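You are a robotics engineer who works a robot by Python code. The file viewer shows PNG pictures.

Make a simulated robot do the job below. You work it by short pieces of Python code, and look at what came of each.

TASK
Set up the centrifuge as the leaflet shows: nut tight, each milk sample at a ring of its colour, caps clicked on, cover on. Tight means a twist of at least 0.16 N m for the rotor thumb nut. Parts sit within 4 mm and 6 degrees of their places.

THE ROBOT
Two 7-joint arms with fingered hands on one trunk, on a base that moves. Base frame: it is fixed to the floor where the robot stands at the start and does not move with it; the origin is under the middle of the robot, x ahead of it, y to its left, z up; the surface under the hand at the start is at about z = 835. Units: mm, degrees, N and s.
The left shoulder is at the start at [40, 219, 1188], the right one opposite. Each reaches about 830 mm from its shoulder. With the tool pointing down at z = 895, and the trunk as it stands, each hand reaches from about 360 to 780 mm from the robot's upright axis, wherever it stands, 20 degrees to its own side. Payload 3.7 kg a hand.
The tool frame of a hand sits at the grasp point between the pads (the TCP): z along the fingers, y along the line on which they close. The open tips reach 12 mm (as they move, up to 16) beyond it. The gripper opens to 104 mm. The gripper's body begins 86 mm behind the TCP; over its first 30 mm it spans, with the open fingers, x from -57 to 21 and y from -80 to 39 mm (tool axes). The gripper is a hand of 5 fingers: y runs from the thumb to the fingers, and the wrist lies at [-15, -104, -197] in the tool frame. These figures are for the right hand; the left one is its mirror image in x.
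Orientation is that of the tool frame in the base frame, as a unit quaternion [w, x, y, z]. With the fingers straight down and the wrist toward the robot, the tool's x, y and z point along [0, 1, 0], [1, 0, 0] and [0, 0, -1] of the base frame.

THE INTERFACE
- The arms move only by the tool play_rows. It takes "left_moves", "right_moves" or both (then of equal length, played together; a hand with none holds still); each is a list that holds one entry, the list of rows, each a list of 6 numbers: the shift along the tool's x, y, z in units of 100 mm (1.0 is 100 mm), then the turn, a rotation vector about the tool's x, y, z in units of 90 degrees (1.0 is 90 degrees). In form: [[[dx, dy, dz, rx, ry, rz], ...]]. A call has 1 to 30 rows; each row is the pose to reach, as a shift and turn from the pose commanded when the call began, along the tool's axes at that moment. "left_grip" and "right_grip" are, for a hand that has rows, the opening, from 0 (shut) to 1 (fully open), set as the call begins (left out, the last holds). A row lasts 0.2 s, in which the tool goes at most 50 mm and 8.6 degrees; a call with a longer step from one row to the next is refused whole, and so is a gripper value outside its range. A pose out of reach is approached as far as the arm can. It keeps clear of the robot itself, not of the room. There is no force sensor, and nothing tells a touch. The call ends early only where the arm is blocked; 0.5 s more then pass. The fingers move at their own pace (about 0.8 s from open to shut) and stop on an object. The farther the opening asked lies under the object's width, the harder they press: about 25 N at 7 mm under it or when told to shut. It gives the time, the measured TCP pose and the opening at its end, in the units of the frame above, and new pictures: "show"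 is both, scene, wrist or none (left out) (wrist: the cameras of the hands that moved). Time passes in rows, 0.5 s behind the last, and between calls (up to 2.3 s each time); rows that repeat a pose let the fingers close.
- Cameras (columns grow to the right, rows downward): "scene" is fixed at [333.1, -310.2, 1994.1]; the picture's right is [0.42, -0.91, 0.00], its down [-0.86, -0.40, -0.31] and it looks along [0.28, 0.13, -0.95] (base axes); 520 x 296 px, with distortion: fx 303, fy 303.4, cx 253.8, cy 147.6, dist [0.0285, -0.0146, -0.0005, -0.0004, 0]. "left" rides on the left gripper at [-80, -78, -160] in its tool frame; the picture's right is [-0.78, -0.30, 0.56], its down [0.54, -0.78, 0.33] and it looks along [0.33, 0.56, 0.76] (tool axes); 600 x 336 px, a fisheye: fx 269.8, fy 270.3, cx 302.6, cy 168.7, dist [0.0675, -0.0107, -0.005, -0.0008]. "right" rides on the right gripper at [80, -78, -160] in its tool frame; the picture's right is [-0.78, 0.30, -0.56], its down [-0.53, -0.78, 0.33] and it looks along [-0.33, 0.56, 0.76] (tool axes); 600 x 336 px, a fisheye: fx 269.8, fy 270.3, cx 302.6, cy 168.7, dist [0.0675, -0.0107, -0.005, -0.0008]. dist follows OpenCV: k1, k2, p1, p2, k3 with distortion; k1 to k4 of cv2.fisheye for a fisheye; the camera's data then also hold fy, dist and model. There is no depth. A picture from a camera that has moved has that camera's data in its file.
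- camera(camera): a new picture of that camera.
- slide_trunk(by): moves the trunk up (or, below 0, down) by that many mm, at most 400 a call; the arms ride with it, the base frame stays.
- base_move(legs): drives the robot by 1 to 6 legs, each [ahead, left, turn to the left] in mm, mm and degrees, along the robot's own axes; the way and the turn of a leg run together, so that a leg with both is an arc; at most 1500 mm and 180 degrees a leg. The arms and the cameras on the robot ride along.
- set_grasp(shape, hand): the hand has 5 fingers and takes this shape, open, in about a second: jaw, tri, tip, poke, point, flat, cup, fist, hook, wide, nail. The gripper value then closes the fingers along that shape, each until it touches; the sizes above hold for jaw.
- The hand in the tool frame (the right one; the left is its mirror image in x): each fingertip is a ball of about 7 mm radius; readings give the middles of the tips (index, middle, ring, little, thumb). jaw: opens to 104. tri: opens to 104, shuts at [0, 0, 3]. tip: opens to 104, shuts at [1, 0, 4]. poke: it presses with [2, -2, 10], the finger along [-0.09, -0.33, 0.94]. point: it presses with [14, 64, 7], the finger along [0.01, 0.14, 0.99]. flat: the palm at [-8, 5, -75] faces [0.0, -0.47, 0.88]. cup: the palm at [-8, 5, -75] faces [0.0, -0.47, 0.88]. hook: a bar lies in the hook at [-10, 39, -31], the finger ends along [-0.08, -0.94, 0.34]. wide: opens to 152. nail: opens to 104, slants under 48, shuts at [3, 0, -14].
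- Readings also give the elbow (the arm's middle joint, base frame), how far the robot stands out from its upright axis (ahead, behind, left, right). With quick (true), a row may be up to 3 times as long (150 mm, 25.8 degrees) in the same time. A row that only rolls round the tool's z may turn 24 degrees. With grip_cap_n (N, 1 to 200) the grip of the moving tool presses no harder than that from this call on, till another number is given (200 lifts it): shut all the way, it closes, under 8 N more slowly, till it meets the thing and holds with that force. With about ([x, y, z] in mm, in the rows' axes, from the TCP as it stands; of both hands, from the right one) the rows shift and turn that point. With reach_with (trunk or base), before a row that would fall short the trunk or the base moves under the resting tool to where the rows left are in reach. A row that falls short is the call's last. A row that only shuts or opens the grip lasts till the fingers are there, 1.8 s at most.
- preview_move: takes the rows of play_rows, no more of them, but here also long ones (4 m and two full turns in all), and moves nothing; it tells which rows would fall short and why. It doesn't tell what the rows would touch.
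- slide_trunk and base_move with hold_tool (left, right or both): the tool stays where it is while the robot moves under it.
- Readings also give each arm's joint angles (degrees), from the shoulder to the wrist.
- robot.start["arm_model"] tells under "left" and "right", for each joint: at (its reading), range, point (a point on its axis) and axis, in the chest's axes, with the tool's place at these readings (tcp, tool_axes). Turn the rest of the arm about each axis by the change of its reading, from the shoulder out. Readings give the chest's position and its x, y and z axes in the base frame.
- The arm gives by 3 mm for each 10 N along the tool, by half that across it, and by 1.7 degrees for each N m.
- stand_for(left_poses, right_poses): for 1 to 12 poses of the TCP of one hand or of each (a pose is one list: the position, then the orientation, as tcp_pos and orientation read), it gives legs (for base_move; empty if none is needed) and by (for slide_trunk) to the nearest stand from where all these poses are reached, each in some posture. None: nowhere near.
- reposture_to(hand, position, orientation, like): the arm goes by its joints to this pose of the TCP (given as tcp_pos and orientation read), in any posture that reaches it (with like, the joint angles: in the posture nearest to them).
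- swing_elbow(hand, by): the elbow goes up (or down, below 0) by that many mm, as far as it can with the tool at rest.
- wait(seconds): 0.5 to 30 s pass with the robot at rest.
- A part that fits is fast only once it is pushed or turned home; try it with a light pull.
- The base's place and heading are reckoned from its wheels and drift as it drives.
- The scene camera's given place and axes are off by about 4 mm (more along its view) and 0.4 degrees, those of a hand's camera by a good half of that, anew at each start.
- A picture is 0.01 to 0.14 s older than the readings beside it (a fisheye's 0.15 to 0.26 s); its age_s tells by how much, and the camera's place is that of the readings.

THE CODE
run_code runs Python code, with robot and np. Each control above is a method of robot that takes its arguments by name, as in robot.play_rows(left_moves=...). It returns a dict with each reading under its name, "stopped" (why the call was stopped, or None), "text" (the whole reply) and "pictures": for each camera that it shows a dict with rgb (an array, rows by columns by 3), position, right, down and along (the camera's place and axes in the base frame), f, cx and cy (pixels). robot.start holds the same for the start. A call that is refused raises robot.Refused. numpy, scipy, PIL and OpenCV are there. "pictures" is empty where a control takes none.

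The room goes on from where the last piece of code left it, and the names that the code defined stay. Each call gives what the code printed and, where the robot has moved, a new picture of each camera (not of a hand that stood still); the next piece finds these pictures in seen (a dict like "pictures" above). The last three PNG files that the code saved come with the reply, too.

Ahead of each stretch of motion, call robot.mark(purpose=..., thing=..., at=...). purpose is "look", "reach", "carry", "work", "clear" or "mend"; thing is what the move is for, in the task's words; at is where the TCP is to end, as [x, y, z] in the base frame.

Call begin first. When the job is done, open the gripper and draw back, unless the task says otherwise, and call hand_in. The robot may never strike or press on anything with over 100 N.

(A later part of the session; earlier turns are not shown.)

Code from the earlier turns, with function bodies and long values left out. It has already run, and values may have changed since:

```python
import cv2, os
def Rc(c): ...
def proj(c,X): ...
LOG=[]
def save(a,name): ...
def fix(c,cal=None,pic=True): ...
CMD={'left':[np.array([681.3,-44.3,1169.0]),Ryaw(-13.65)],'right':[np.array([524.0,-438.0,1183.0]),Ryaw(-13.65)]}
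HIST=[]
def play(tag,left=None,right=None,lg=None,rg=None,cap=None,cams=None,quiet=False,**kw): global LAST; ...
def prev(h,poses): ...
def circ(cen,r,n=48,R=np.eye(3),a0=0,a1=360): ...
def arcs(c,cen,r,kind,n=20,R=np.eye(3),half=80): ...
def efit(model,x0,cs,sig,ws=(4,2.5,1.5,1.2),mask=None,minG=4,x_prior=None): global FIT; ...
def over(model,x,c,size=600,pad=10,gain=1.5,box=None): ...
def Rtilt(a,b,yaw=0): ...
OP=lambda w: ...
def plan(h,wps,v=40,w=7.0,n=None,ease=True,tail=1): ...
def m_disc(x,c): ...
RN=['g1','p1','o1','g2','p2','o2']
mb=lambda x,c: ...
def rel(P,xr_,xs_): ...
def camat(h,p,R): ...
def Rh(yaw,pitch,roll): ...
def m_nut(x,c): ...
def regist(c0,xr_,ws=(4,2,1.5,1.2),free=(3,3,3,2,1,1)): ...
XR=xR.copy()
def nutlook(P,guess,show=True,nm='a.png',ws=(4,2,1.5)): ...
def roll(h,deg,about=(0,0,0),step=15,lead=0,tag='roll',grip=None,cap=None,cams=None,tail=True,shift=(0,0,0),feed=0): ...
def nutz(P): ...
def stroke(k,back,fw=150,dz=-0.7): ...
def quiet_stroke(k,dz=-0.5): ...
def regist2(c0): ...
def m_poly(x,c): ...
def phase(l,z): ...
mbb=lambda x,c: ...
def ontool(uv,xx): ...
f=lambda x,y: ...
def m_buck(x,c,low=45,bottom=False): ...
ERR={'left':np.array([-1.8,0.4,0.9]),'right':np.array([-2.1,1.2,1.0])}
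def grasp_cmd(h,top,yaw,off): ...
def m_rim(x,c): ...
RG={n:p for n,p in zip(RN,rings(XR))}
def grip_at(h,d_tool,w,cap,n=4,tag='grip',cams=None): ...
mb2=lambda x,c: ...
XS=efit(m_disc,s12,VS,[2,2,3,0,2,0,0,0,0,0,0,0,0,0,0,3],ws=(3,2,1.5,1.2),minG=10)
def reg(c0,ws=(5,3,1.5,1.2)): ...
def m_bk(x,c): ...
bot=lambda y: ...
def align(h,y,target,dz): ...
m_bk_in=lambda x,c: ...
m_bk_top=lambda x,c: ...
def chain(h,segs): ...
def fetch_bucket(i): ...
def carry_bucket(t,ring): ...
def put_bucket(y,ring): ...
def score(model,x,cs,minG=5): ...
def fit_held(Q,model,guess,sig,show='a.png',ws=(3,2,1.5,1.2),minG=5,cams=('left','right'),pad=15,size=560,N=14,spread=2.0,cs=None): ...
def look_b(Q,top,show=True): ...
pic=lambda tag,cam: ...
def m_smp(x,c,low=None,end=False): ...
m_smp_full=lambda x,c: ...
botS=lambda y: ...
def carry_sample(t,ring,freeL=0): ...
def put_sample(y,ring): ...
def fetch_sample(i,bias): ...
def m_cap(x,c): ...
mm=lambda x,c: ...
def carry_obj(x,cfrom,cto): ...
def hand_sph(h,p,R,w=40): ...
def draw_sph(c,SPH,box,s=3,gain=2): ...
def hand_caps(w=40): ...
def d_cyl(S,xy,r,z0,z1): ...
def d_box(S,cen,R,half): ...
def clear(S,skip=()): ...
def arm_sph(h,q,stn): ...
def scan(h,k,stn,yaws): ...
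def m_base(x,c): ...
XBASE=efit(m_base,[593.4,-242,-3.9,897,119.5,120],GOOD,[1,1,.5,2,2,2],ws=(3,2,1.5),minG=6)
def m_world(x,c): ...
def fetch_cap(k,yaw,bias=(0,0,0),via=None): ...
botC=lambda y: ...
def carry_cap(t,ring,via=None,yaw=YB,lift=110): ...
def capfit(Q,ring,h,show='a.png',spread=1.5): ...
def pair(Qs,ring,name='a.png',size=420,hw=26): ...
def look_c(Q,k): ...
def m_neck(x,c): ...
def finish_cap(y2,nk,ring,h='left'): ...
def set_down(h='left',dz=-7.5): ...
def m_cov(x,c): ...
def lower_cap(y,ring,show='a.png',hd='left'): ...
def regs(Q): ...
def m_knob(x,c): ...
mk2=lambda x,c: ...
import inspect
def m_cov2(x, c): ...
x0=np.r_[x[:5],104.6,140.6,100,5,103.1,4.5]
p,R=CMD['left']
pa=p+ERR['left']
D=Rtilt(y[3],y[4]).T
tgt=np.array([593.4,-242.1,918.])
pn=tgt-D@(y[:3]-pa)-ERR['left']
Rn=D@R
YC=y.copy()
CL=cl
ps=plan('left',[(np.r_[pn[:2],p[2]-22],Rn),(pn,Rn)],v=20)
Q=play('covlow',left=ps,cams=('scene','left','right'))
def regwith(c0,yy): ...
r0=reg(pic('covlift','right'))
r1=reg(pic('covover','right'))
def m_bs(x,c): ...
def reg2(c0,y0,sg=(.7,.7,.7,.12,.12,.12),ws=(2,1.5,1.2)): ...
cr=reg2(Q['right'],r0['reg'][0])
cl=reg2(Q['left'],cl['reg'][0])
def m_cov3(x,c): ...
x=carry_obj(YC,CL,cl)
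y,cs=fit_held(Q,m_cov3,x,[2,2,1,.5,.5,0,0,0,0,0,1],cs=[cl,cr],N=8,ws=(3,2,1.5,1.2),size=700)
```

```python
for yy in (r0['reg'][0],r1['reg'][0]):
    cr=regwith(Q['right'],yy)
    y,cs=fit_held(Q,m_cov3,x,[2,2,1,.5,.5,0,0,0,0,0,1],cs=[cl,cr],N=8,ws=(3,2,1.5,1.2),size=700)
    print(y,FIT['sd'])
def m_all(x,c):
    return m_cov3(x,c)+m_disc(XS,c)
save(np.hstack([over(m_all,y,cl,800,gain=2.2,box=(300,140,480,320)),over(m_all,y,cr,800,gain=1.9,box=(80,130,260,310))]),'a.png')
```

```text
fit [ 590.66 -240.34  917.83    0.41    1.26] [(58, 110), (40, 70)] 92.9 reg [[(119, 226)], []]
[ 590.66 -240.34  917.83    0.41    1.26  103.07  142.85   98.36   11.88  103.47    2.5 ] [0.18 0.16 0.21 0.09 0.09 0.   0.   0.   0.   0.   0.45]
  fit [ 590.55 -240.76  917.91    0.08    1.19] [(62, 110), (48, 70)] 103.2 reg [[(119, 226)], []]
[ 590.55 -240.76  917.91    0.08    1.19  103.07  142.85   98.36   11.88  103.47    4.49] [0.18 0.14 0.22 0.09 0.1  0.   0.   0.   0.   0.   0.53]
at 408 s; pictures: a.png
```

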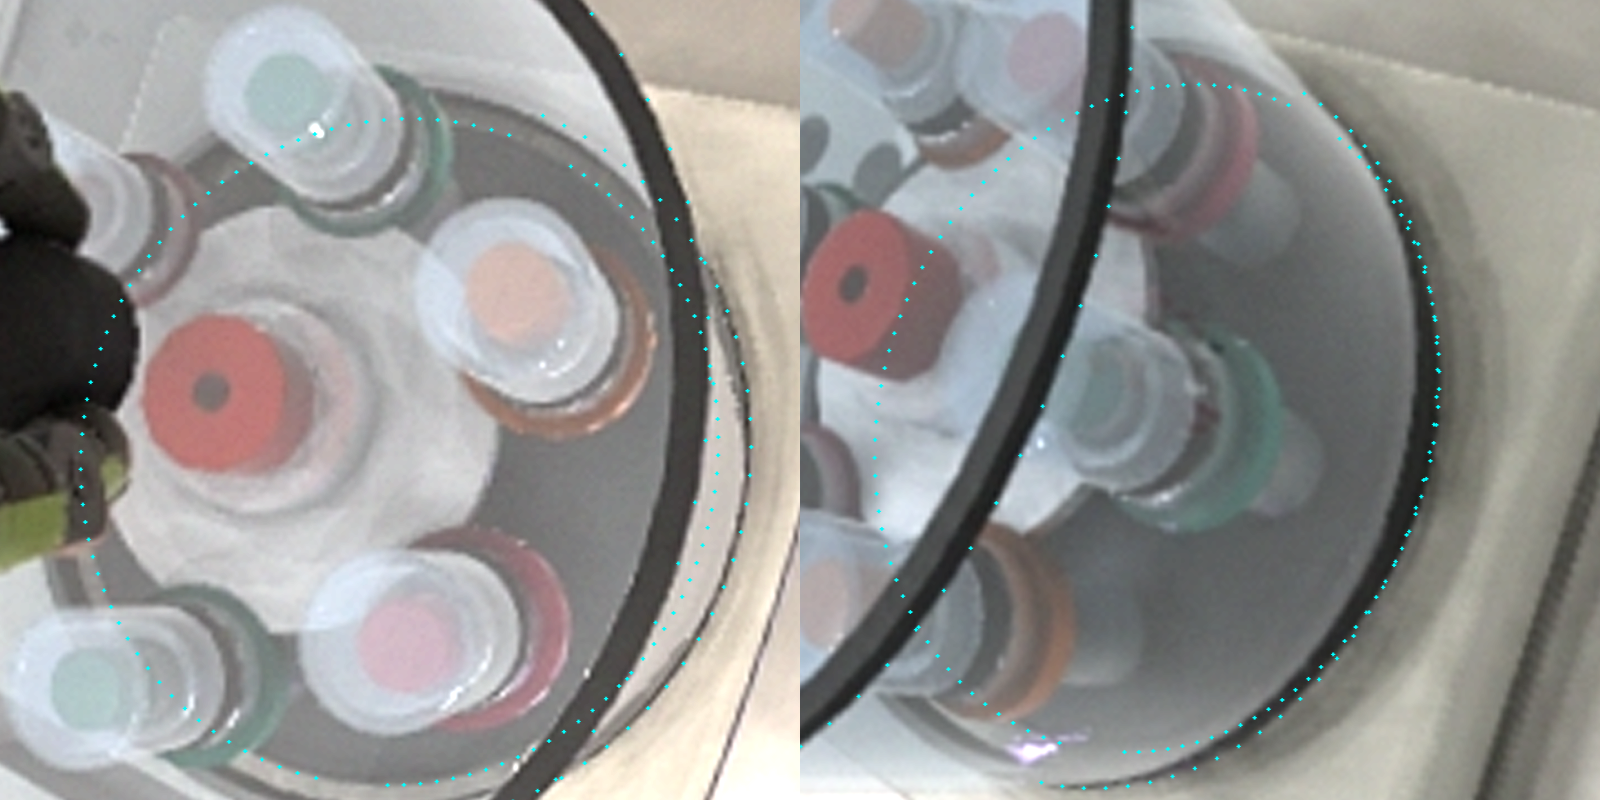

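```python
def cr_(c,box,s,g): 
    a=c['rgb'][box[1]:box[3],box[0]:box[2]].astype(float)*g
    return np.clip(cv2.resize(a,None,fx=s,fy=s,interpolation=cv2.INTER_CUBIC),0,255).astype(np.uint8)
save(np.hstack([cr_(pic(t,'left'),(400,130,480,336),5,2.0) for t in ('covgrip','covlift','covover','covlow')]),'a.png')
for t in ('covgrip','covlift','covover','covlow'):
    im=pic(t,'left')['rgb'].astype(float).mean(2)
    print(t,np.round(im[238:243,448:474].mean(0)).astype(int))
for t in ('covgrip','covlift','covover','covlow'):
    im=pic(t,'left')['rgb'].astype(float).mean(2)
    print(t,np.round(im[98:118,352:358].mean(1)).astype(int))
print(cl['position'],cr['position'])
```

```text
covgrip [ 96  69  40  38  39  40  38  38  36  47  95  87  63  65  71  56  48  92  90  89  97  99  98  99  98 100]
covlift [ 94  77  48  39  40  40  40  40  39  41  75 112 109 101  77  59  59  44  70  99  98  99 101 101  98 100]
covover [ 76  73  59  43  45  45  45  45  44  44  66 108 108 107  95  67  65  57  58 110 109 110 113 111 111 112]
covlow [60 60 42 29 30 30 30 29 29 29 47 86 92 92 92 91 89 90 92 75 39 59 75 74 78 82]
covgrip [81 82 82 84 81 51 29 31 33 31 35 52 68 79 84 83 83 84 83 83]
covlift [104 102 101 100 104  71  38  31  33  32  27  52  59  65  85  83  83  82  84  83]
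covover [74 78 79 81 83 64 44 37 39 37 37 76 78 74 95 94 94 94 93 93]
covlow [82 82 82 83 86 62 38 30 31 30 27 39 44 60 86 83 83 82 82 82]
[ 476.56 -235.64 1239.32] [ 583.35 -460.94 1193.21]
at 408 s; pictures: a.png
```

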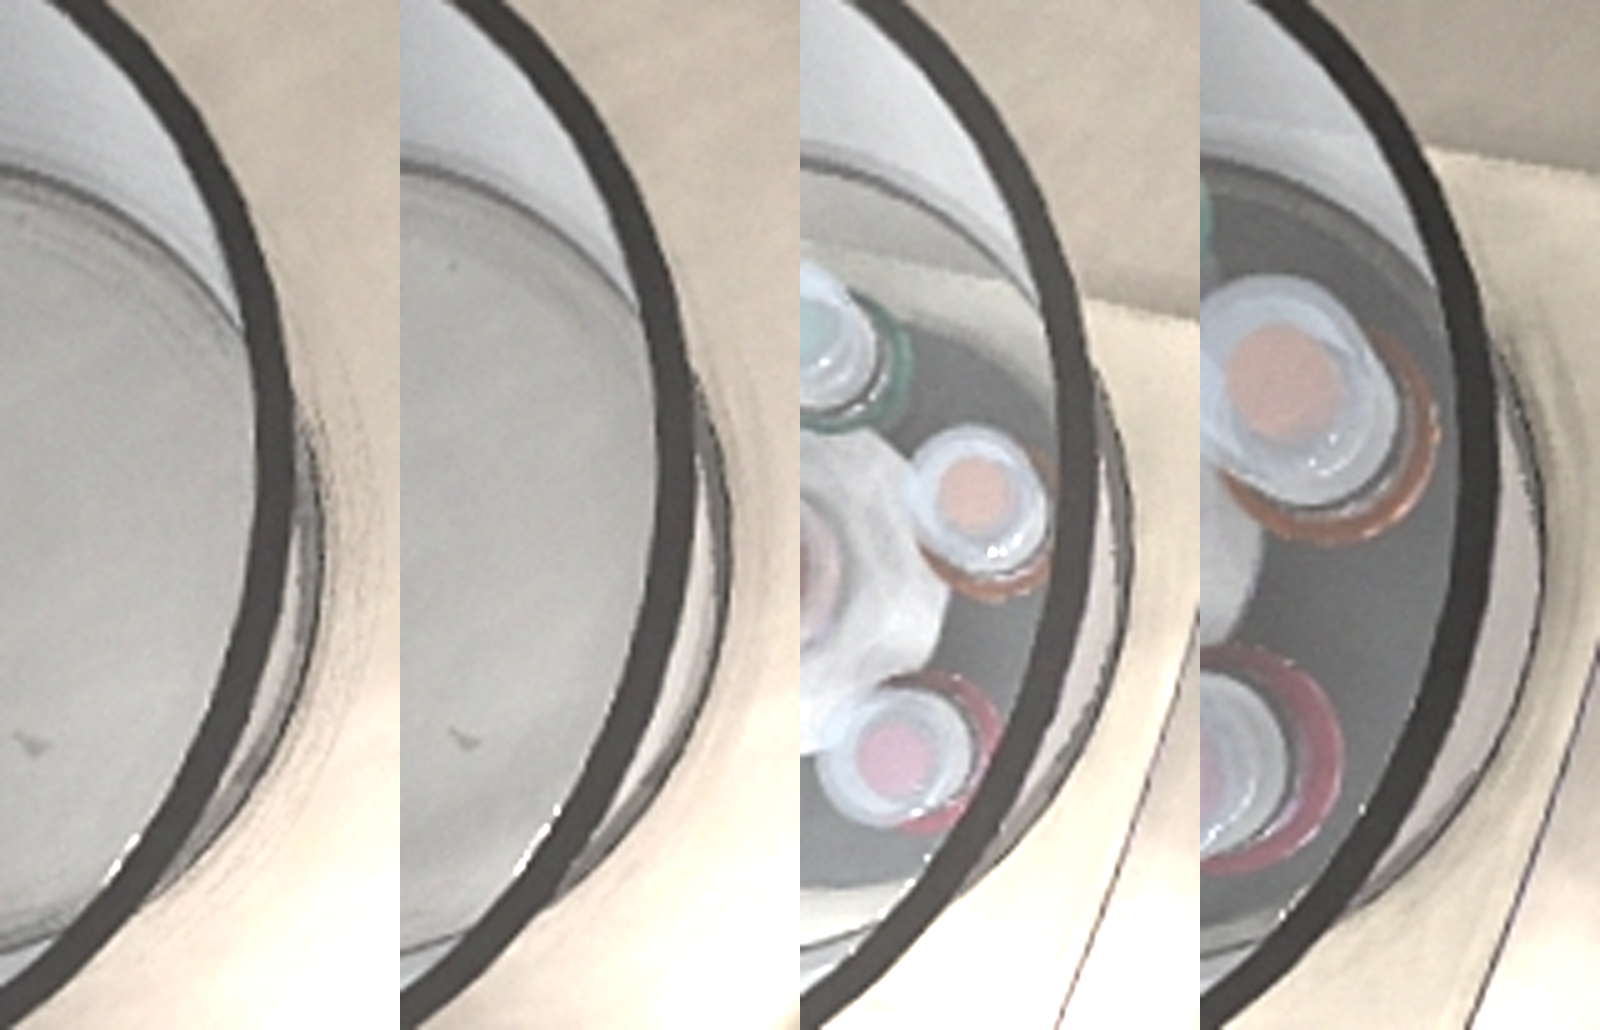

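```python
p,R=CMD['left']
d=np.array([593.4-590.7,-242.0+240.6,0])
ps=plan('left',[(p+d+[0,0,-6],None),(p+d+[0,0,-18],None)],v=4.5)
print(len(ps))
Y1=y.copy(); CL1=cl
Q=play('covseat',left=ps,cams=('scene','left','right'))
cl=reg2(Q['left'],cl['reg'][0]); cr=regwith(Q['right'],r1['reg'][0])
x=carry_obj(Y1,CL1,cl); print(x,cl['reg'])
y,cs=fit_held(Q,m_cov3,x,[2,2,2,.7,.7,0,0,0,0,0,1],cs=[cl,cr],N=8,ws=(3,2,1.5,1.2),size=700)
print(y,FIT['sd'])
```

```text
8
covseat left t 409.4 cmd [ 598.5 -244.7 1060.3] yaw -49.0 err [-6.2  2.1  4. ] [ 0.1  0.2 -0.3] w 25.4 q [ 130   14 -116  117   81  -46   74]
[ 592.01 -242.05  902.02    0.      1.24  103.07  142.85   98.36   11.88  103.47    4.49] (array([ 1.84, -1.06, -1.66, -0.09,  0.17,  0.28]), ([(101, 226)], [0.22]))
  fit [ 594.56 -241.22  902.57    0.05    0.22] [(63, 110), (53, 70)] 105.6 reg [[(101, 226)], []]
[ 594.56 -241.22  902.57    0.05    0.22  103.07  142.85   98.36   11.88  103.47    0.87] [0.1  0.17 0.25 0.12 0.08 0.   0.   0.   0.   0.   0.64]
at 409 s; pictures: scene, left, a.png
```

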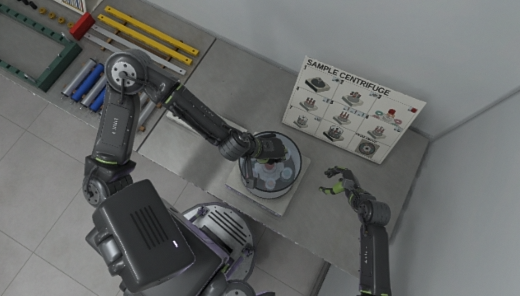

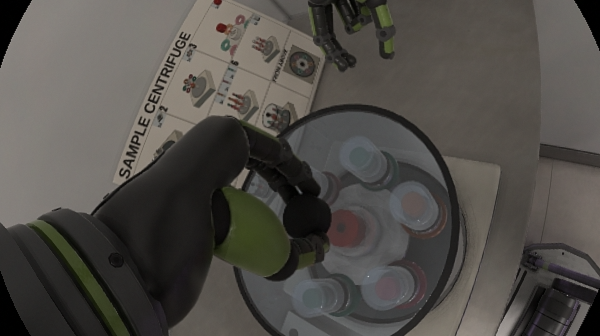

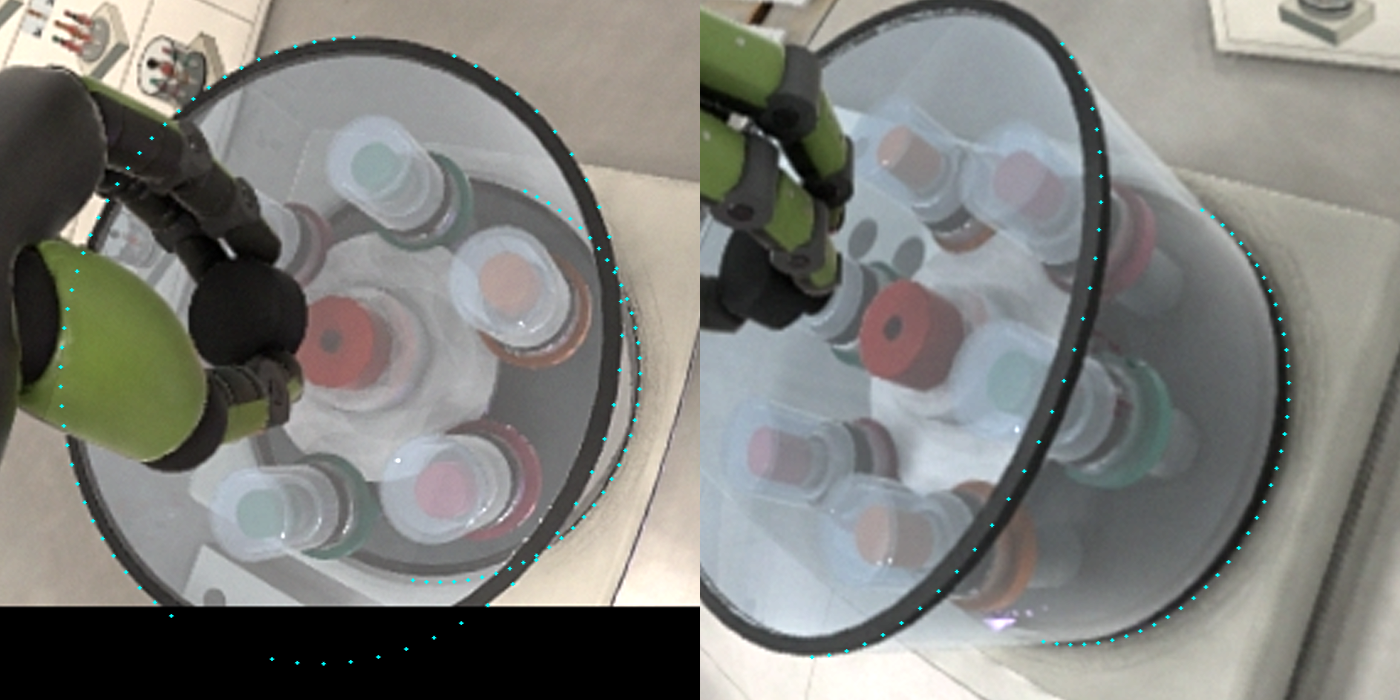

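```python
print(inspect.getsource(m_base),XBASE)
save(np.hstack([cr_(pic(t,'right'),(110,130,290,320),4.4,2.2) for t in ('covlift','covseat')]),'a.png')
save(cr_(pic('covseat','left'),(290,140,510,336),5,2.6),'b.png')
save(cr_(pic('covseat','right'),(215,40,445,130),6,1.5),'c.png')
print(HIST[-4:][0][:4],[ (h[1],(h[2]+h[3]).round(1)) for h in HIST[-6:]])
```

```text
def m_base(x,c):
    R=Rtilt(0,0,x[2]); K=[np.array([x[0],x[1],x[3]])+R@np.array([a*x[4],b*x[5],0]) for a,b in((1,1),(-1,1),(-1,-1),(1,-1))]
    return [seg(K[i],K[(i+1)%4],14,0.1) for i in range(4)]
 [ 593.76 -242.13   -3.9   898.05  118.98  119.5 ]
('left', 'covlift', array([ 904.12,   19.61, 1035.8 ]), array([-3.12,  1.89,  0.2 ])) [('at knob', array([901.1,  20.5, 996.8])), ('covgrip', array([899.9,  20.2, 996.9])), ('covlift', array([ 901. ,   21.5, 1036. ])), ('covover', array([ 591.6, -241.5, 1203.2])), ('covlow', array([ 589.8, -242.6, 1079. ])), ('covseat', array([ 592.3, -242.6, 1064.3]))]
at 409 s; pictures: a.png, b.png, c.png
```

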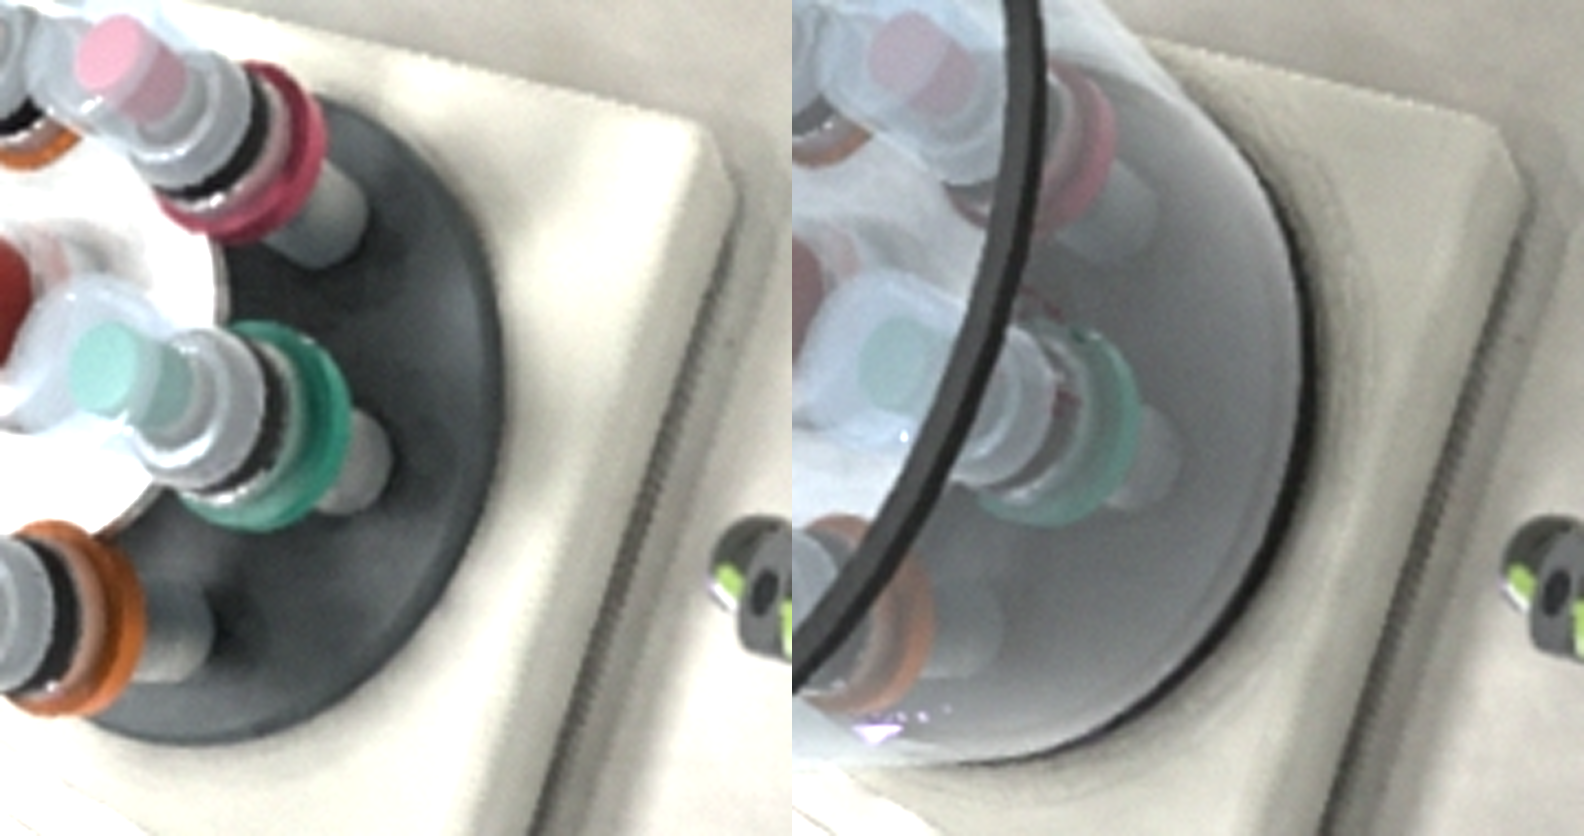

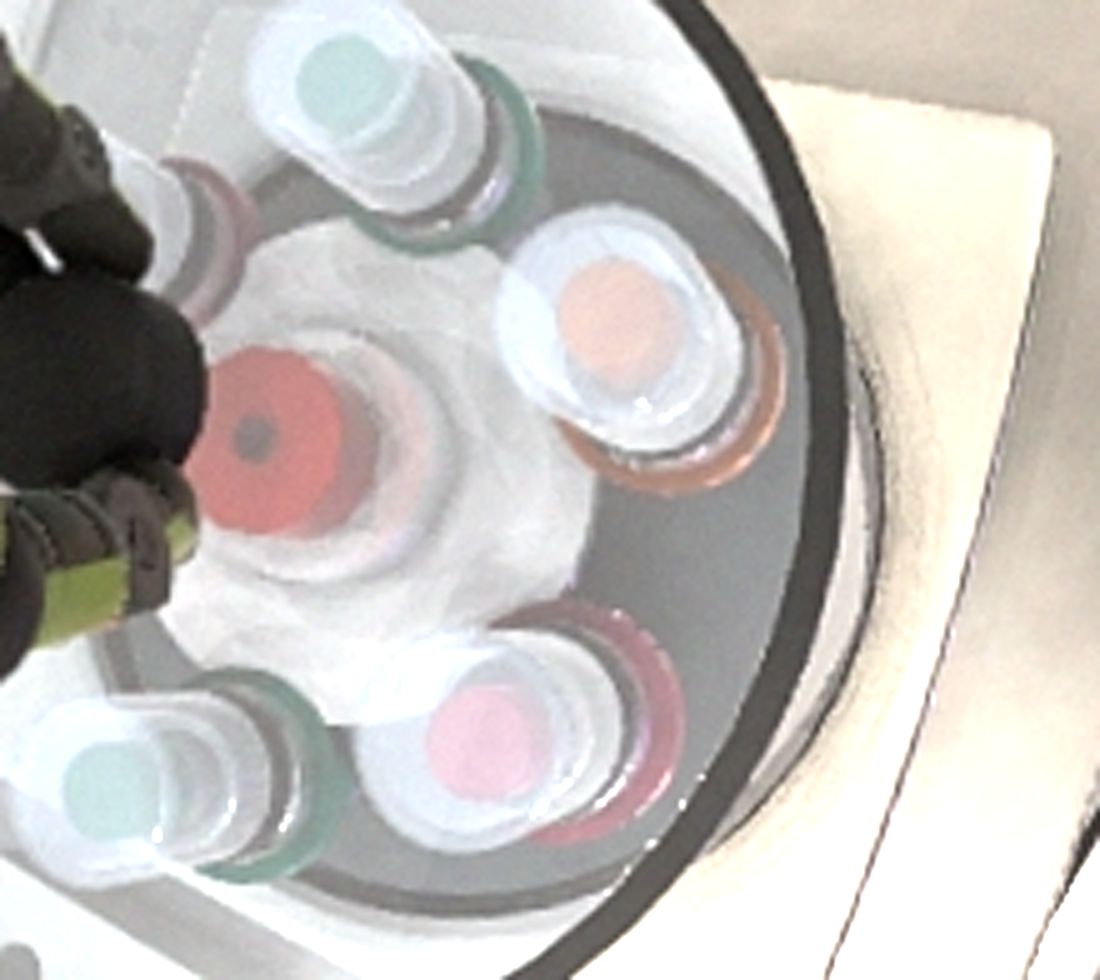

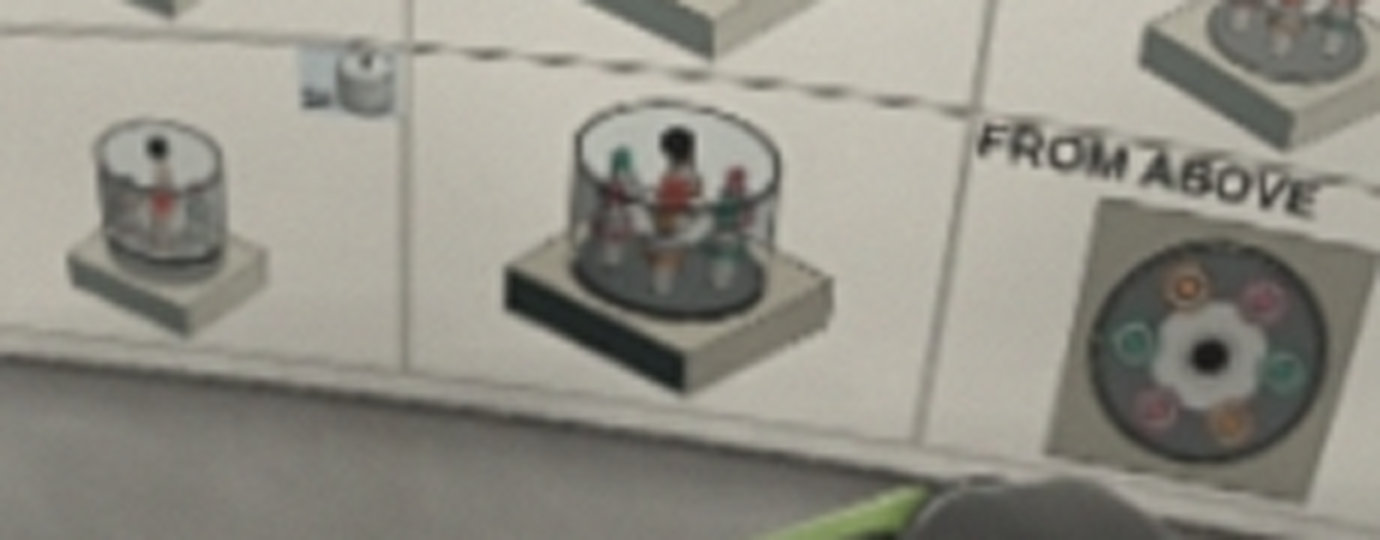

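```python
cands=[c for c in LOG if c['cam']!='scene']
print(len(cands))
rows=[]
for c in cands:
    cf=fix(c,pic=False); v=np.array([593.4,-242,900])-cf['position']; d=np.linalg.norm(v)
    az=np.degrees(np.arctan2(v[1],v[0])); P=np.array([593.4,-242,900])-97*np.r_[v[:2]/np.linalg.norm(v[:2]),0]
    w=P-cf['position']; el=np.degrees(np.arctan2(-w[2],np.linalg.norm(w[:2])))
    uv=proj(cf,P[None])[0]
    if d<480 and 0<uv[0]<600 and 0<uv[1]<336 and w@cf['along']>0: rows.append((c['id'],c['tag'],c['cam'],round(d),round(az),round(el),uv.round().astype(int).tolist()))
for r in rows: print(r)
```

```text
g1', 'left', 342, 27, 84, [442, 275])
(64, 'hover g1', 'right', 366, 88, 68, [221, 244])
(65, 'enter g1', 'left', 323, 26, 84, [437, 279])
(66, 'enter g1', 'right', 366, 88, 68, [221, 244])
(67, 'seat g1', 'left', 281, 26, 83, [431, 282])
(68, 'seat g1', 'right', 366, 88, 68, [221, 244])
(69, 'at b5', 'left', 303, -77, 49, [444, 61])
(70, 'hover p1', 'left', 317, 28, 84, [499, 259])
(71, 'hover p1', 'right', 366, 88, 68, [221, 244])
(72, 'enter p1', 'left', 298, 26, 85, [507, 264])
(73, 'enter p1', 'right', 366, 88, 68, [221, 244])
(74, 'seat p1', 'left', 257, 24, 84, [510, 265])
(75, 'seat p1', 'right', 366, 88, 68, [221, 244])
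(76, 'at b4', 'left', 346, -79, 41, [445, 16])
(77, 'hover o2', 'left', 356, 8, 77, [402, 262])
(78, 'hover o2', 'right', 366, 88, 68, [221, 244])
(79, 'enter o2', 'left', 339, 6, 76, [402, 267])
(80, 'enter o2', 'right', 366, 88, 68, [221, 244])
(81, 'seat o2', 'left', 302, 6, 73, [388, 264])
(82, 'seat o2', 'right', 366, 88, 68, [221, 244])
(84, 'hover o1', 'left', 317, -36, 84, [488, 291])
(85, 'hover o1', 'right', 366, 88, 68, [221, 244])
(86, 'enter o1', 'left', 305, -36, 84, [490, 295])
(87, 'enter o1', 'right', 366, 88, 68, [221, 244])
(88, 'seat o1', 'left', 261, -36, 83, [493, 300])
(89, 'seat o1', 'right', 366, 88, 68, [221, 244])
(91, 'hover p2', 'left', 356, -15, 76, [409, 236])
(92, 'hover p2', 'right', 366, 88, 68, [222, 244])
(93, 'enter p2', 'left', 342, -15, 75, [407, 236])
(94, 'enter p2', 'right', 366, 88, 68, [222, 244])
(95, 'seat p2', 'left', 305, -15, 73, [396, 230])
(96, 'seat p2', 'right', 366, 87, 68, [222, 244])
(98, 'hover g2', 'left', 337, -35, 84, [448, 245])
(99, 'hover g2', 'right', 366, 88, 68, [222, 244])
(100, 'enter g2', 'left', 323, -35, 83, [448, 250])
(101, 'enter g2', 'right', 366, 88, 68, [222, 244])
(102, 'seat g2', 'left', 281, -35, 81, [444, 246])
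(103, 'seat g2', 'right', 366, 87, 68, [222, 244])
(104, 'at s6', 'left', 265, -88, 65, [485, 140])
(105, 'hover s o2', 'left', 391, 7, 78, [408, 262])
(106, 'hover s o2', 'right', 366, 88, 68, [222, 245])
(107, 'enter s o2', 'left', 374, 5, 77, [408, 269])
(108, 'enter s o2', 'right', 366, 88, 68, [222, 245])
(109, 'seat s o2', 'left', 320, 5, 74, [392, 267])
(110, 'seat s o2', 'right', 366, 88, 68, [222, 245])
(111, 'at s5', 'left', 305, -90, 53, [491, 79])
(112, 'hover s g1', 'left', 374, 27, 85, [443, 275])
(113, 'hover s g1', 'right', 366, 88, 68, [222, 245])
(114, 'enter s g1', 'left', 355, 23, 85, [442, 283])
(115, 'enter s g1', 'right', 366, 88, 68, [222, 245])
(116, 'seat s g1', 'left', 297, 24, 84, [439, 284])
(117, 'seat s g1', 'right', 366, 88, 68, [222, 245])
(118, 'at s4', 'left', 346, -90, 44, [488, 30])
(119, 'hover s g2', 'left', 374, -35, 84, [450, 249])
(120, 'hover s g2', 'right', 366, 88, 68, [222, 245])
(121, 'enter s g2', 'left', 356, -34, 83, [453, 249])
(122, 'enter s g2', 'right', 366, 88, 68, [222, 245])
(123, 'seat s g2', 'left', 301, -34, 82, [448, 243])
(124, 'seat s g2', 'right', 366, 88, 68, [222, 245])
(126, 'hover s p1', 'left', 358, 26, 84, [498, 261])
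(127, 'hover s p1', 'right', 366, 88, 68, [222, 245])
(128, 'enter s p1', 'left', 338, 23, 85, [500, 268])
(129, 'enter s p1', 'right', 366, 88, 68, [222, 245])
(130, 'seat s p1', 'left', 278, 22, 83, [508, 267])
(131, 'seat s p1', 'right', 366, 88, 68, [222, 245])
(133, 'hover s o1', 'left', 356, -36, 85, [487, 289])
(134, 'hover s o1', 'right', 366, 88, 68, [222, 245])
(135, 'enter s o1', 'left', 339, -41, 86, [482, 299])
(136, 'enter s o1', 'right', 366, 88, 68, [222, 245])
(137, 'seat s o1', 'left', 280, -41, 84, [486, 304])
(138, 'seat s o1', 'right', 366, 88, 68, [222, 245])
(140, 'hover s p2', 'left', 391, -15, 78, [415, 240])
(141, 'hover s p2', 'right', 366, 88, 68, [222, 245])
(142, 'enter s p2', 'left', 376, -17, 77, [412, 246])
(143, 'enter s p2', 'right', 366, 88, 68, [222, 245])
(144, 'seat s p2', 'left', 324, -17, 74, [400, 239])
(145, 'seat s p2', 'right', 366, 88, 68, [222, 245])
(148, 'hover c p2', 'left', 367, -15, 77, [412, 238])
(149, 'hover c p2', 'right', 367, 88, 68, [222, 244])
(150, 'near c p2', 'left', 343, -15, 75, [408, 238])
(151, 'near c p2', 'right', 367, 88, 68, [222, 244])
(152, 'start c p2', 'left', 334, -15, 75, [407, 238])
(153, 'start c p2', 'right', 367, 88, 68, [222, 244])
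(154, 'press c p2', 'left', 325, -14, 74, [404, 238])
(155, 'press c p2', 'right', 367, 87, 68, [223, 244])
(156, 'pull c p2', 'left', 330, -15, 74, [404, 236])
(157, 'pull c p2', 'right', 367, 88, 68, [222, 244])
(159, 'hover c g2', 'left', 349, -35, 84, [449, 247])
(160, 'hover c g2', 'right', 366, 88, 68, [222, 244])
(161, 'near c g2', 'left', 322, -34, 83, [450, 243])
(162, 'near c g2', 'right', 366, 88, 68, [222, 244])
(163, 'start c g2', 'left', 315, -33, 83, [450, 243])
(164, 'start c g2', 'right', 366, 88, 68, [222, 244])
(165, 'press c g2', 'left', 303, -33, 83, [449, 243])
(166, 'press c g2', 'right', 366, 87, 68, [222, 244])
(167, 'pull c g2', 'left', 311, -33, 83, [450, 243])
(168, 'pull c g2', 'right', 366, 88, 68, [222, 244])
(170, 'hover c o1', 'left', 330, -37, 85, [486, 291])
(171, 'hover c o1', 'right', 365, 88, 68, [222, 244])
(172, 'near c o1', 'left', 302, -36, 84, [489, 297])
(173, 'near c o1', 'right', 365, 88, 68, [222, 244])
(174, 'start c o1', 'left', 292, -37, 84, [489, 297])
(175, 'start c o1', 'right', 365, 88, 68, [222, 244])
(176, 'press c o1', 'left', 282, -36, 84, [491, 299])
(177, 'press c o1', 'right', 365, 88, 68, [222, 244])
(178, 'pull c o1', 'left', 291, -37, 84, [490, 298])
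(179, 'pull c o1', 'right', 366, 88, 68, [222, 244])
(180, 'at cap D', 'left', 211, -129, 64, [571, 170])
(181, 'hover c p1', 'left', 330, 27, 84, [498, 260])
(182, 'hover c p1', 'right', 365, 88, 68, [222, 244])
(183, 'near c p1', 'left', 300, 27, 83, [502, 262])
(184, 'near c p1', 'right', 365, 88, 68, [222, 244])
(185, 'start c p1', 'left', 293, 26, 84, [502, 263])
(186, 'start c p1', 'right', 365, 88, 68, [222, 244])
(187, 'press c p1', 'left', 283, 26, 83, [504, 264])
(188, 'press c p1', 'right', 365, 88, 68, [222, 244])
(189, 'pull c p1', 'left', 289, 25, 83, [503, 263])
(190, 'pull c p1', 'right', 365, 88, 68, [222, 244])
(191, 'at cap F', 'left', 370, -111, 82, [462, 231])
(192, 'at cap F', 'right', 287, 41, 41, [139, 16])
(193, 'hover c o2', 'left', 370, -111, 82, [462, 231])
(194, 'hover c o2', 'right', 360, -15, 81, [171, 239])
(195, 'near c o2', 'left', 370, -111, 82, [462, 231])
(196, 'near c o2', 'right', 336, -14, 80, [183, 240])
(197, 'near c o2', 'left', 370, -111, 82, [462, 231])
(198, 'near c o2', 'right', 331, -16, 79, [177, 237])
(199, 'start c o2', 'left', 370, -111, 82, [461, 230])
(200, 'start c o2', 'right', 326, -15, 78, [177, 235])
(201, 'press c o2', 'left', 370, -111, 83, [462, 232])
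(202, 'press c o2', 'right', 315, -16, 78, [179, 235])
(203, 'pull c o2', 'left', 370, -111, 82, [462, 230])
(204, 'pull c o2', 'right', 320, -16, 78, [178, 235])
(206, 'base2', 'left', 383, -131, 77, [477, 203])
(207, 'base2', 'right', 367, 88, 68, [220, 244])
(208, 'at cap E', 'left', 183, -155, 78, [492, 209])
(209, 'hover c g1', 'left', 350, 25, 84, [441, 275])
(210, 'hover c g1', 'right', 368, 88, 68, [220, 244])
(211, 'near c g1', 'left', 325, 27, 84, [438, 277])
(212, 'near c g1', 'right', 368, 88, 68, [221, 244])
(213, 'start c g1', 'left', 316, 26, 84, [439, 276])
(214, 'start c g1', 'right', 368, 88, 68, [220, 244])
(215, 'press c g1', 'left', 305, 27, 84, [436, 279])
(216, 'press c g1', 'right', 368, 88, 68, [221, 244])
(217, 'pull c g1', 'left', 311, 26, 84, [438, 277])
(218, 'pull c g1', 'right', 369, 88, 68, [220, 244])
(222, 'covgrip', 'right', 366, 88, 68, [220, 244])
(225, 'covlift', 'right', 366, 88, 68, [220, 244])
(227, 'covover', 'left', 477, -4, 88, [461, 266])
(228, 'covover', 'right', 367, 88, 68, [220, 244])
(230, 'covlow', 'left', 357, -3, 87, [460, 261])
(231, 'covlow', 'right', 367, 88, 68, [220, 244])
(233, 'covseat', 'left', 341, -2, 87, [461, 262])
(234, 'covseat', 'right', 367, 88, 68, [220, 244])
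at 409 s; pictures: none, as the robot has not moved
```

```python
sel=[r for r in rows if r[5]<66]+[r for r in rows if r[1] in('seat g1','seat o1','seat p2','seat g2','base2','covlift','at cap E','at cap F')]
def m_near(x,c): return [arcs(c,[593.35,-242.0,900],x[0],'near',24,half=28)]
def m_nodisc(x,c):
    R=Rtilt(x[3],x[4],x[5]); o=XR[:3]; e=[]
    for n in RN:
        e.append(arcs(c,RG[n],XR[8],'near',24,half=105)); e.append(arcs(c,RG[n]-[0,0,7.6],XR[8],'near',12,half=55))
    e+=m_base(XBASE,c)+[arcs(c,[593.35,-242,906.26],96.57,'far',40,half=100)]
    e+=[circ([593.4,-242,1009.75],4.3,10),arcs(c,[593.4,-242,1009.75],16.4,'far',16,half=90)]
    return [((X-o)@R.T+o+x[:3],T@R.T) for X,T in e]
ims=[]
for r in sel:
    c=LOG[r[0]]
    if r[0]<55: continue
    cf=fix(c,pic=False); yy=efit(m_nodisc,np.zeros(6),[cf],[1.5,1.5,1.5,.25,.25,.25],ws=(5,3,1.5,1.2),minG=8); n=FIT['n']
    cc=regwith(c,yy); z=efit(m_near,[98.],[cc],[5],ws=(5,3,1.5,1.2),minG=8)
    print(r[:6],yy.round(1),n,'r',z.round(2),FIT['n'])
    if r[5]<66: ims.append(over(m_near,z,cc,400,gain=2,pad=25))
print([r[:6] for r in rows if r[0]<55])
save(np.vstack([np.hstack(ims[:4]),np.hstack((ims[4:]+ims)[:4])]),'a.png')
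```

```text
(62, 'at b6', 'left', 265, -72, 59) [ 1.  -0.1 -1.   0.5  0.1 -0.1] [(84, 338)] r [94.68] [(24, 24)]
(69, 'at b5', 'left', 303, -77, 49) [ 0.4  1.  -0.1 -0.1  0.1  0.1] [(26, 338)] r [93.91] [(24, 24)]
(76, 'at b4', 'left', 346, -79, 41) [-0.   2.7  0.8  0.1 -0.1 -0.1] [(17, 338)] r [91.39] [(21, 24)]
(104, 'at s6', 'left', 265, -88, 65) [ 0.  -0.8  1.   0.2  0.2 -0.3] [(73, 338)] r [94.94] [(22, 24)]
(111, 'at s5', 'left', 305, -90, 53) [1.1 1.6 2.4 0.1 0.8 0. ] [(22, 338)] r [93.96] [(23, 24)]
(118, 'at s4', 'left', 346, -90, 44) [ 0.  1. -3.  0.  0.  0.] [(13, 338)] r [92.6] [(22, 24)]
(180, 'at cap D', 'left', 211, -129, 64) [ 1.5  1.5  0.4  0.1 -0.  -0.1] [(14, 338)] r [95.23] [(14, 24)]
(192, 'at cap F', 'right', 287, 41, 41) [ 0.   0.6  0.2  0.1 -0.  -0.1] [(12, 338)] r [95.22] [(17, 24)]
(67, 'seat g1', 'left', 281, 26, 83) [ 0.8 -0.7 -0.7  0.   0.  -0.3] [(100, 338)] r [96.35] [(23, 24)]
(68, 'seat g1', 'right', 366, 88, 68) [ 0.5 -2.3 -1.   0.4  0.2 -0.1] [(117, 338)] r [95.81] [(18, 24)]
(88, 'seat o1', 'left', 261, -36, 83) [ 1.3 -0.5  0.4  0.1  0.2 -0.2] [(203, 338)] r [97.33] [(24, 24)]
(89, 'seat o1', 'right', 366, 88, 68) [ 0.4 -2.  -0.8  0.   0.2 -0.1] [(182, 338)] r [95.57] [(24, 24)]
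(95, 'seat p2', 'left', 305, -15, 73) [ 0.5 -0.8 -1.9  0.1  0.3 -0.1] [(120, 338)] r [95.84] [(24, 24)]
(96, 'seat p2', 'right', 366, 87, 68) [-0.6 -1.1  0.7 -0.2  0.3 -0.1] [(158, 338)] r [95.35] [(23, 24)]
(102, 'seat g2', 'left', 281, -35, 81) [ 1.  -0.5 -1.2  0.1  0.2 -0. ] [(178, 338)] r [96.23] [(24, 24)]
(103, 'seat g2', 'right', 366, 87, 68) [-0.4 -1.1  0.6 -0.3  0.3 -0.1] [(165, 338)] r [95.32] [(24, 24)]
(191, 'at cap F', 'left', 370, -111, 82) [ 0.9  1.1  0.1  0.9  0.  -0.5] [(193, 338)] r [95.15] [(24, 24)]
(192, 'at cap F', 'right', 287, 41, 41) [ 0.   0.6  0.2  0.1 -0.  -0.1] [(12, 338)] r [95.22] [(17, 24)]
(206, 'base2', 'left', 383, -131, 77) [ 0.3  1.4  0.7  0.3 -0.3 -0.7] [(183, 338)] r [95.51] [(24, 24)]
(207, 'base2', 'right', 367, 88, 68) [ 0.4 -0.2  0.4 -0.3  0.2 -0.4] [(147, 338)] r [95.41] [(23, 24)]
(208, 'at cap E', 'left', 183, -155, 78) [ 1.2 -0.2  0.1  1.3 -0.4  0.1] [(22, 338)] r [97.12] [(8, 24)]
(225, 'covlift', 'right', 366, 88, 68) [-0.1 -0.6  0.4  0.8  0.1  0.5] [(148, 338)] r [96.57] [(23, 24)]
[(4, 'base', 'left', 450, -88, 85), (5, 'base', 'right', 472, 38, 82), (14, 'pre rotor 2c', 'left', 451, -87, 84), (18, 'over spindle', 'right', 308, -92, 87), (19, 'over spindle', 'left', 451, -88, 84), (20, 'over key', 'right', 289, -92, 87), (21, 'over key', 'left', 451, -88, 84), (22, 'on key', 'right', 281, -93, 87), (23, 'on key', 'left', 451, -88, 84), (24, 'rotor seated', 'right', 268, -93, 86), (25, 'rotor seated', 'left', 451, -88, 84), (26, 'pre nut', 'left', 247, -49, 58), (27, 'pre nut', 'right', 366, 88, 68), (29, 'down nut', 'left', 225, -49, 51), (30, 'grip nut', 'left', 225, -49, 51), (31, 'nut over stud', 'left', 301, 61, 87), (32, 'nut over stud', 'right', 366, 88, 68), (33, 'nut on stud', 'left', 294, 62, 87), (34, 'nut on stud',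 'right', 366, 88, 68), (35, 'screw 1', 'left', 294, -60, 87), (36, 'screw 1', 'right', 367, 88, 68), (37, 'pull nut', 'left', 295, -60, 87), (38, 'pull nut', 'right', 366, 88, 68), (39, 'back', 'left', 294, 63, 87), (40, 'back', 'right', 366, 88, 68), (41, 'screw 2', 'left', 293, -60, 87), (42, 'screw 3', 'left', 292, -75, 87), (43, 'screw 4', 'left', 291, -76, 87), (44, 'screw 5', 'left', 291, -75, 87), (45, 'screw 6', 'left', 291, -75, 87), (46, 'screw 7', 'left', 288, -75, 87), (47, 'screw 8', 'left', 290, -76, 87), (48, 'screw 9', 'left', 289, -75, 87), (49, 'screw 10', 'left', 289, -75, 87), (50, 'screw 11', 'left', 287, -74, 87), (51, 'screw 12', 'left', 289, -72, 87), (52, 'check nut', 'right', 366, 87, 68), (54, 'release nut', 'left', 288, -76, 87)]
at 409 s; pictures: a.png
```

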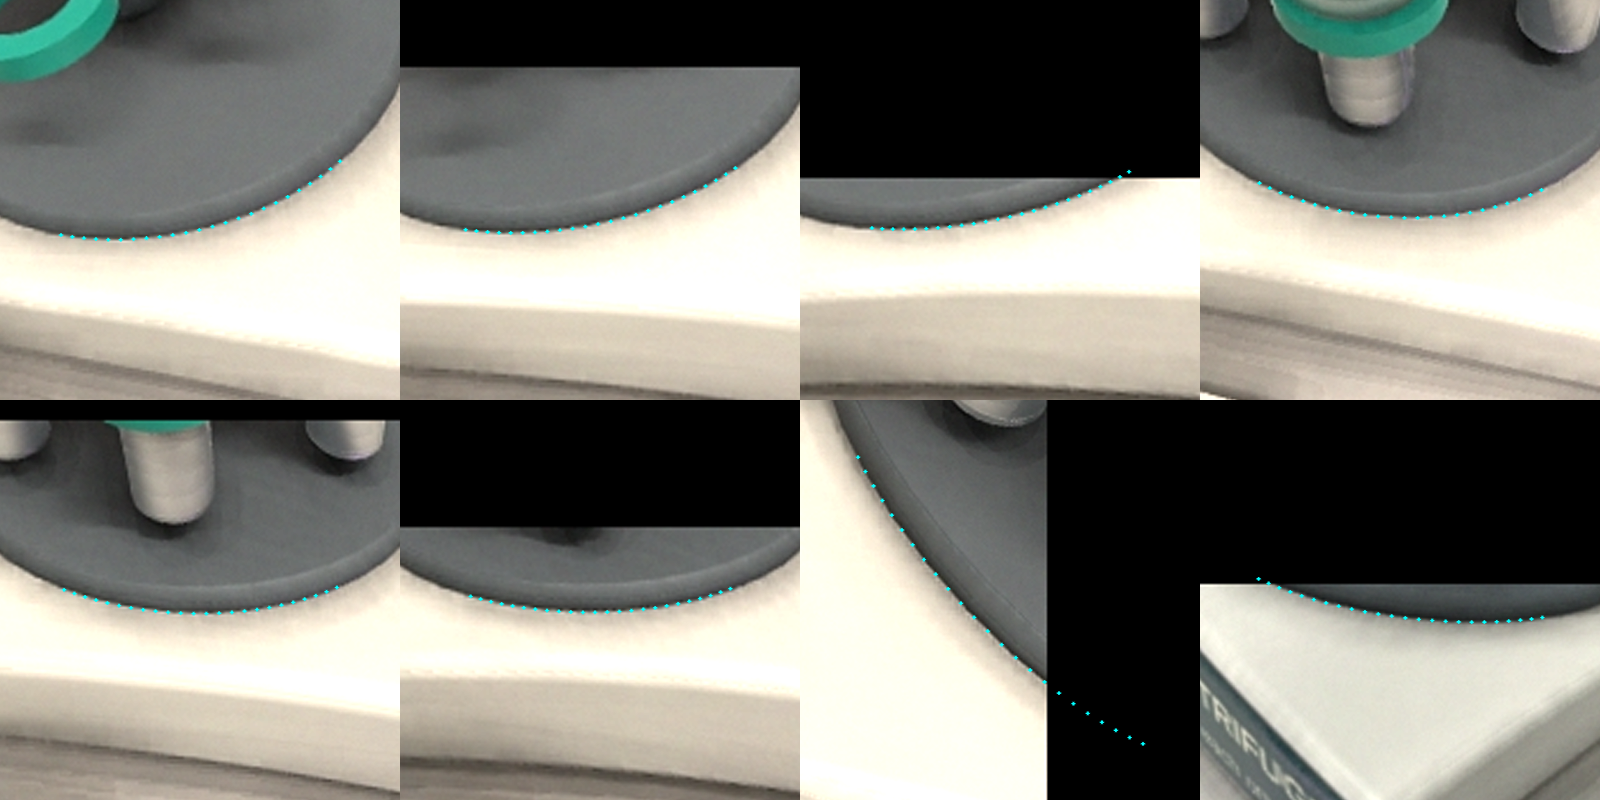

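```python
robot.mark(purpose='clear',thing='cover',at=[560,-70,1170])
p,R=CMD['left']
YS=y.copy()
ps=[(p+[0,0,2.5],R),(p+[0,0,3.2],R),(p+[0,0,3.5],R)]
CM=CMD['left']; CMD['left']=[p+[0,0,3.5],R]
ps+=plan('left',[(p+[0,0,45],None),(p+[-10,45,100],-42),((565,-70,1175),-25)],v=35)
CMD['left']=CM
print(len(ps)); prev('left',ps)
```

```text
14
every row is in reach
left fingertips at the last pose, as now bent (base frame): [[573.0, -84.0, 1172.0], [584.0, -69.0, 1172.0], [567.0, -43.0, 1242.0], [572.0, -32.0, 1247.0], [542.0, -59.0, 1173.0]]
at 409 s; pictures: scene
```

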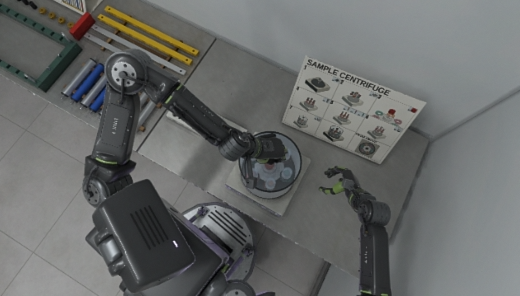

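```python
Q=play('covrel',left=ps,lg=OP(62),cams=('scene','left','right'))
cr=regwith(Q['right'],r1['reg'][0]); cl=reg2(Q['left'],np.zeros(6),sg=(1.5,1.5,1.5,.25,.25,.25),ws=(5,3,1.5,1.2)); print(cl['reg'])
y,cs=fit_held(Q,m_cov3,YS,[2,2,2,.7,.7,0,0,0,0,0,1],cs=[cl,cr],N=8,ws=(3,2,1.5,1.2),size=700)
print(y,FIT['sd'])
save(cv2.resize(np.clip(Q['right']['rgb']*1.4,0,255).astype(np.uint8),None,fx=2,fy=2,interpolation=cv2.INTER_CUBIC),'b.png')
```

```text
covrel left t 412.4 cmd [ 565.  -70. 1175.] yaw -25.0 err [-3.3  2.8 -0.1] [-0.2  0.3 -0.1] w 64.3 q [ 152   45 -111  135  102  -69   76]
(array([ 0.3 ,  0.88, -0.3 ,  0.79,  0.04,  0.16]), ([(119, 226)], [0.19]))
  fit [ 595.18 -241.05  901.66    0.04    0.05] [(80, 110), (54, 70)] 129.3 reg [[(119, 226)], []]
[ 595.18 -241.05  901.66    0.04    0.05  103.07  142.85   98.36   11.88  103.47    5.1 ] [0.17 0.29 0.25 0.15 0.11 0.   0.   0.   0.   0.   0.66]
at 412 s; pictures: scene, left, a.png, b.png
```

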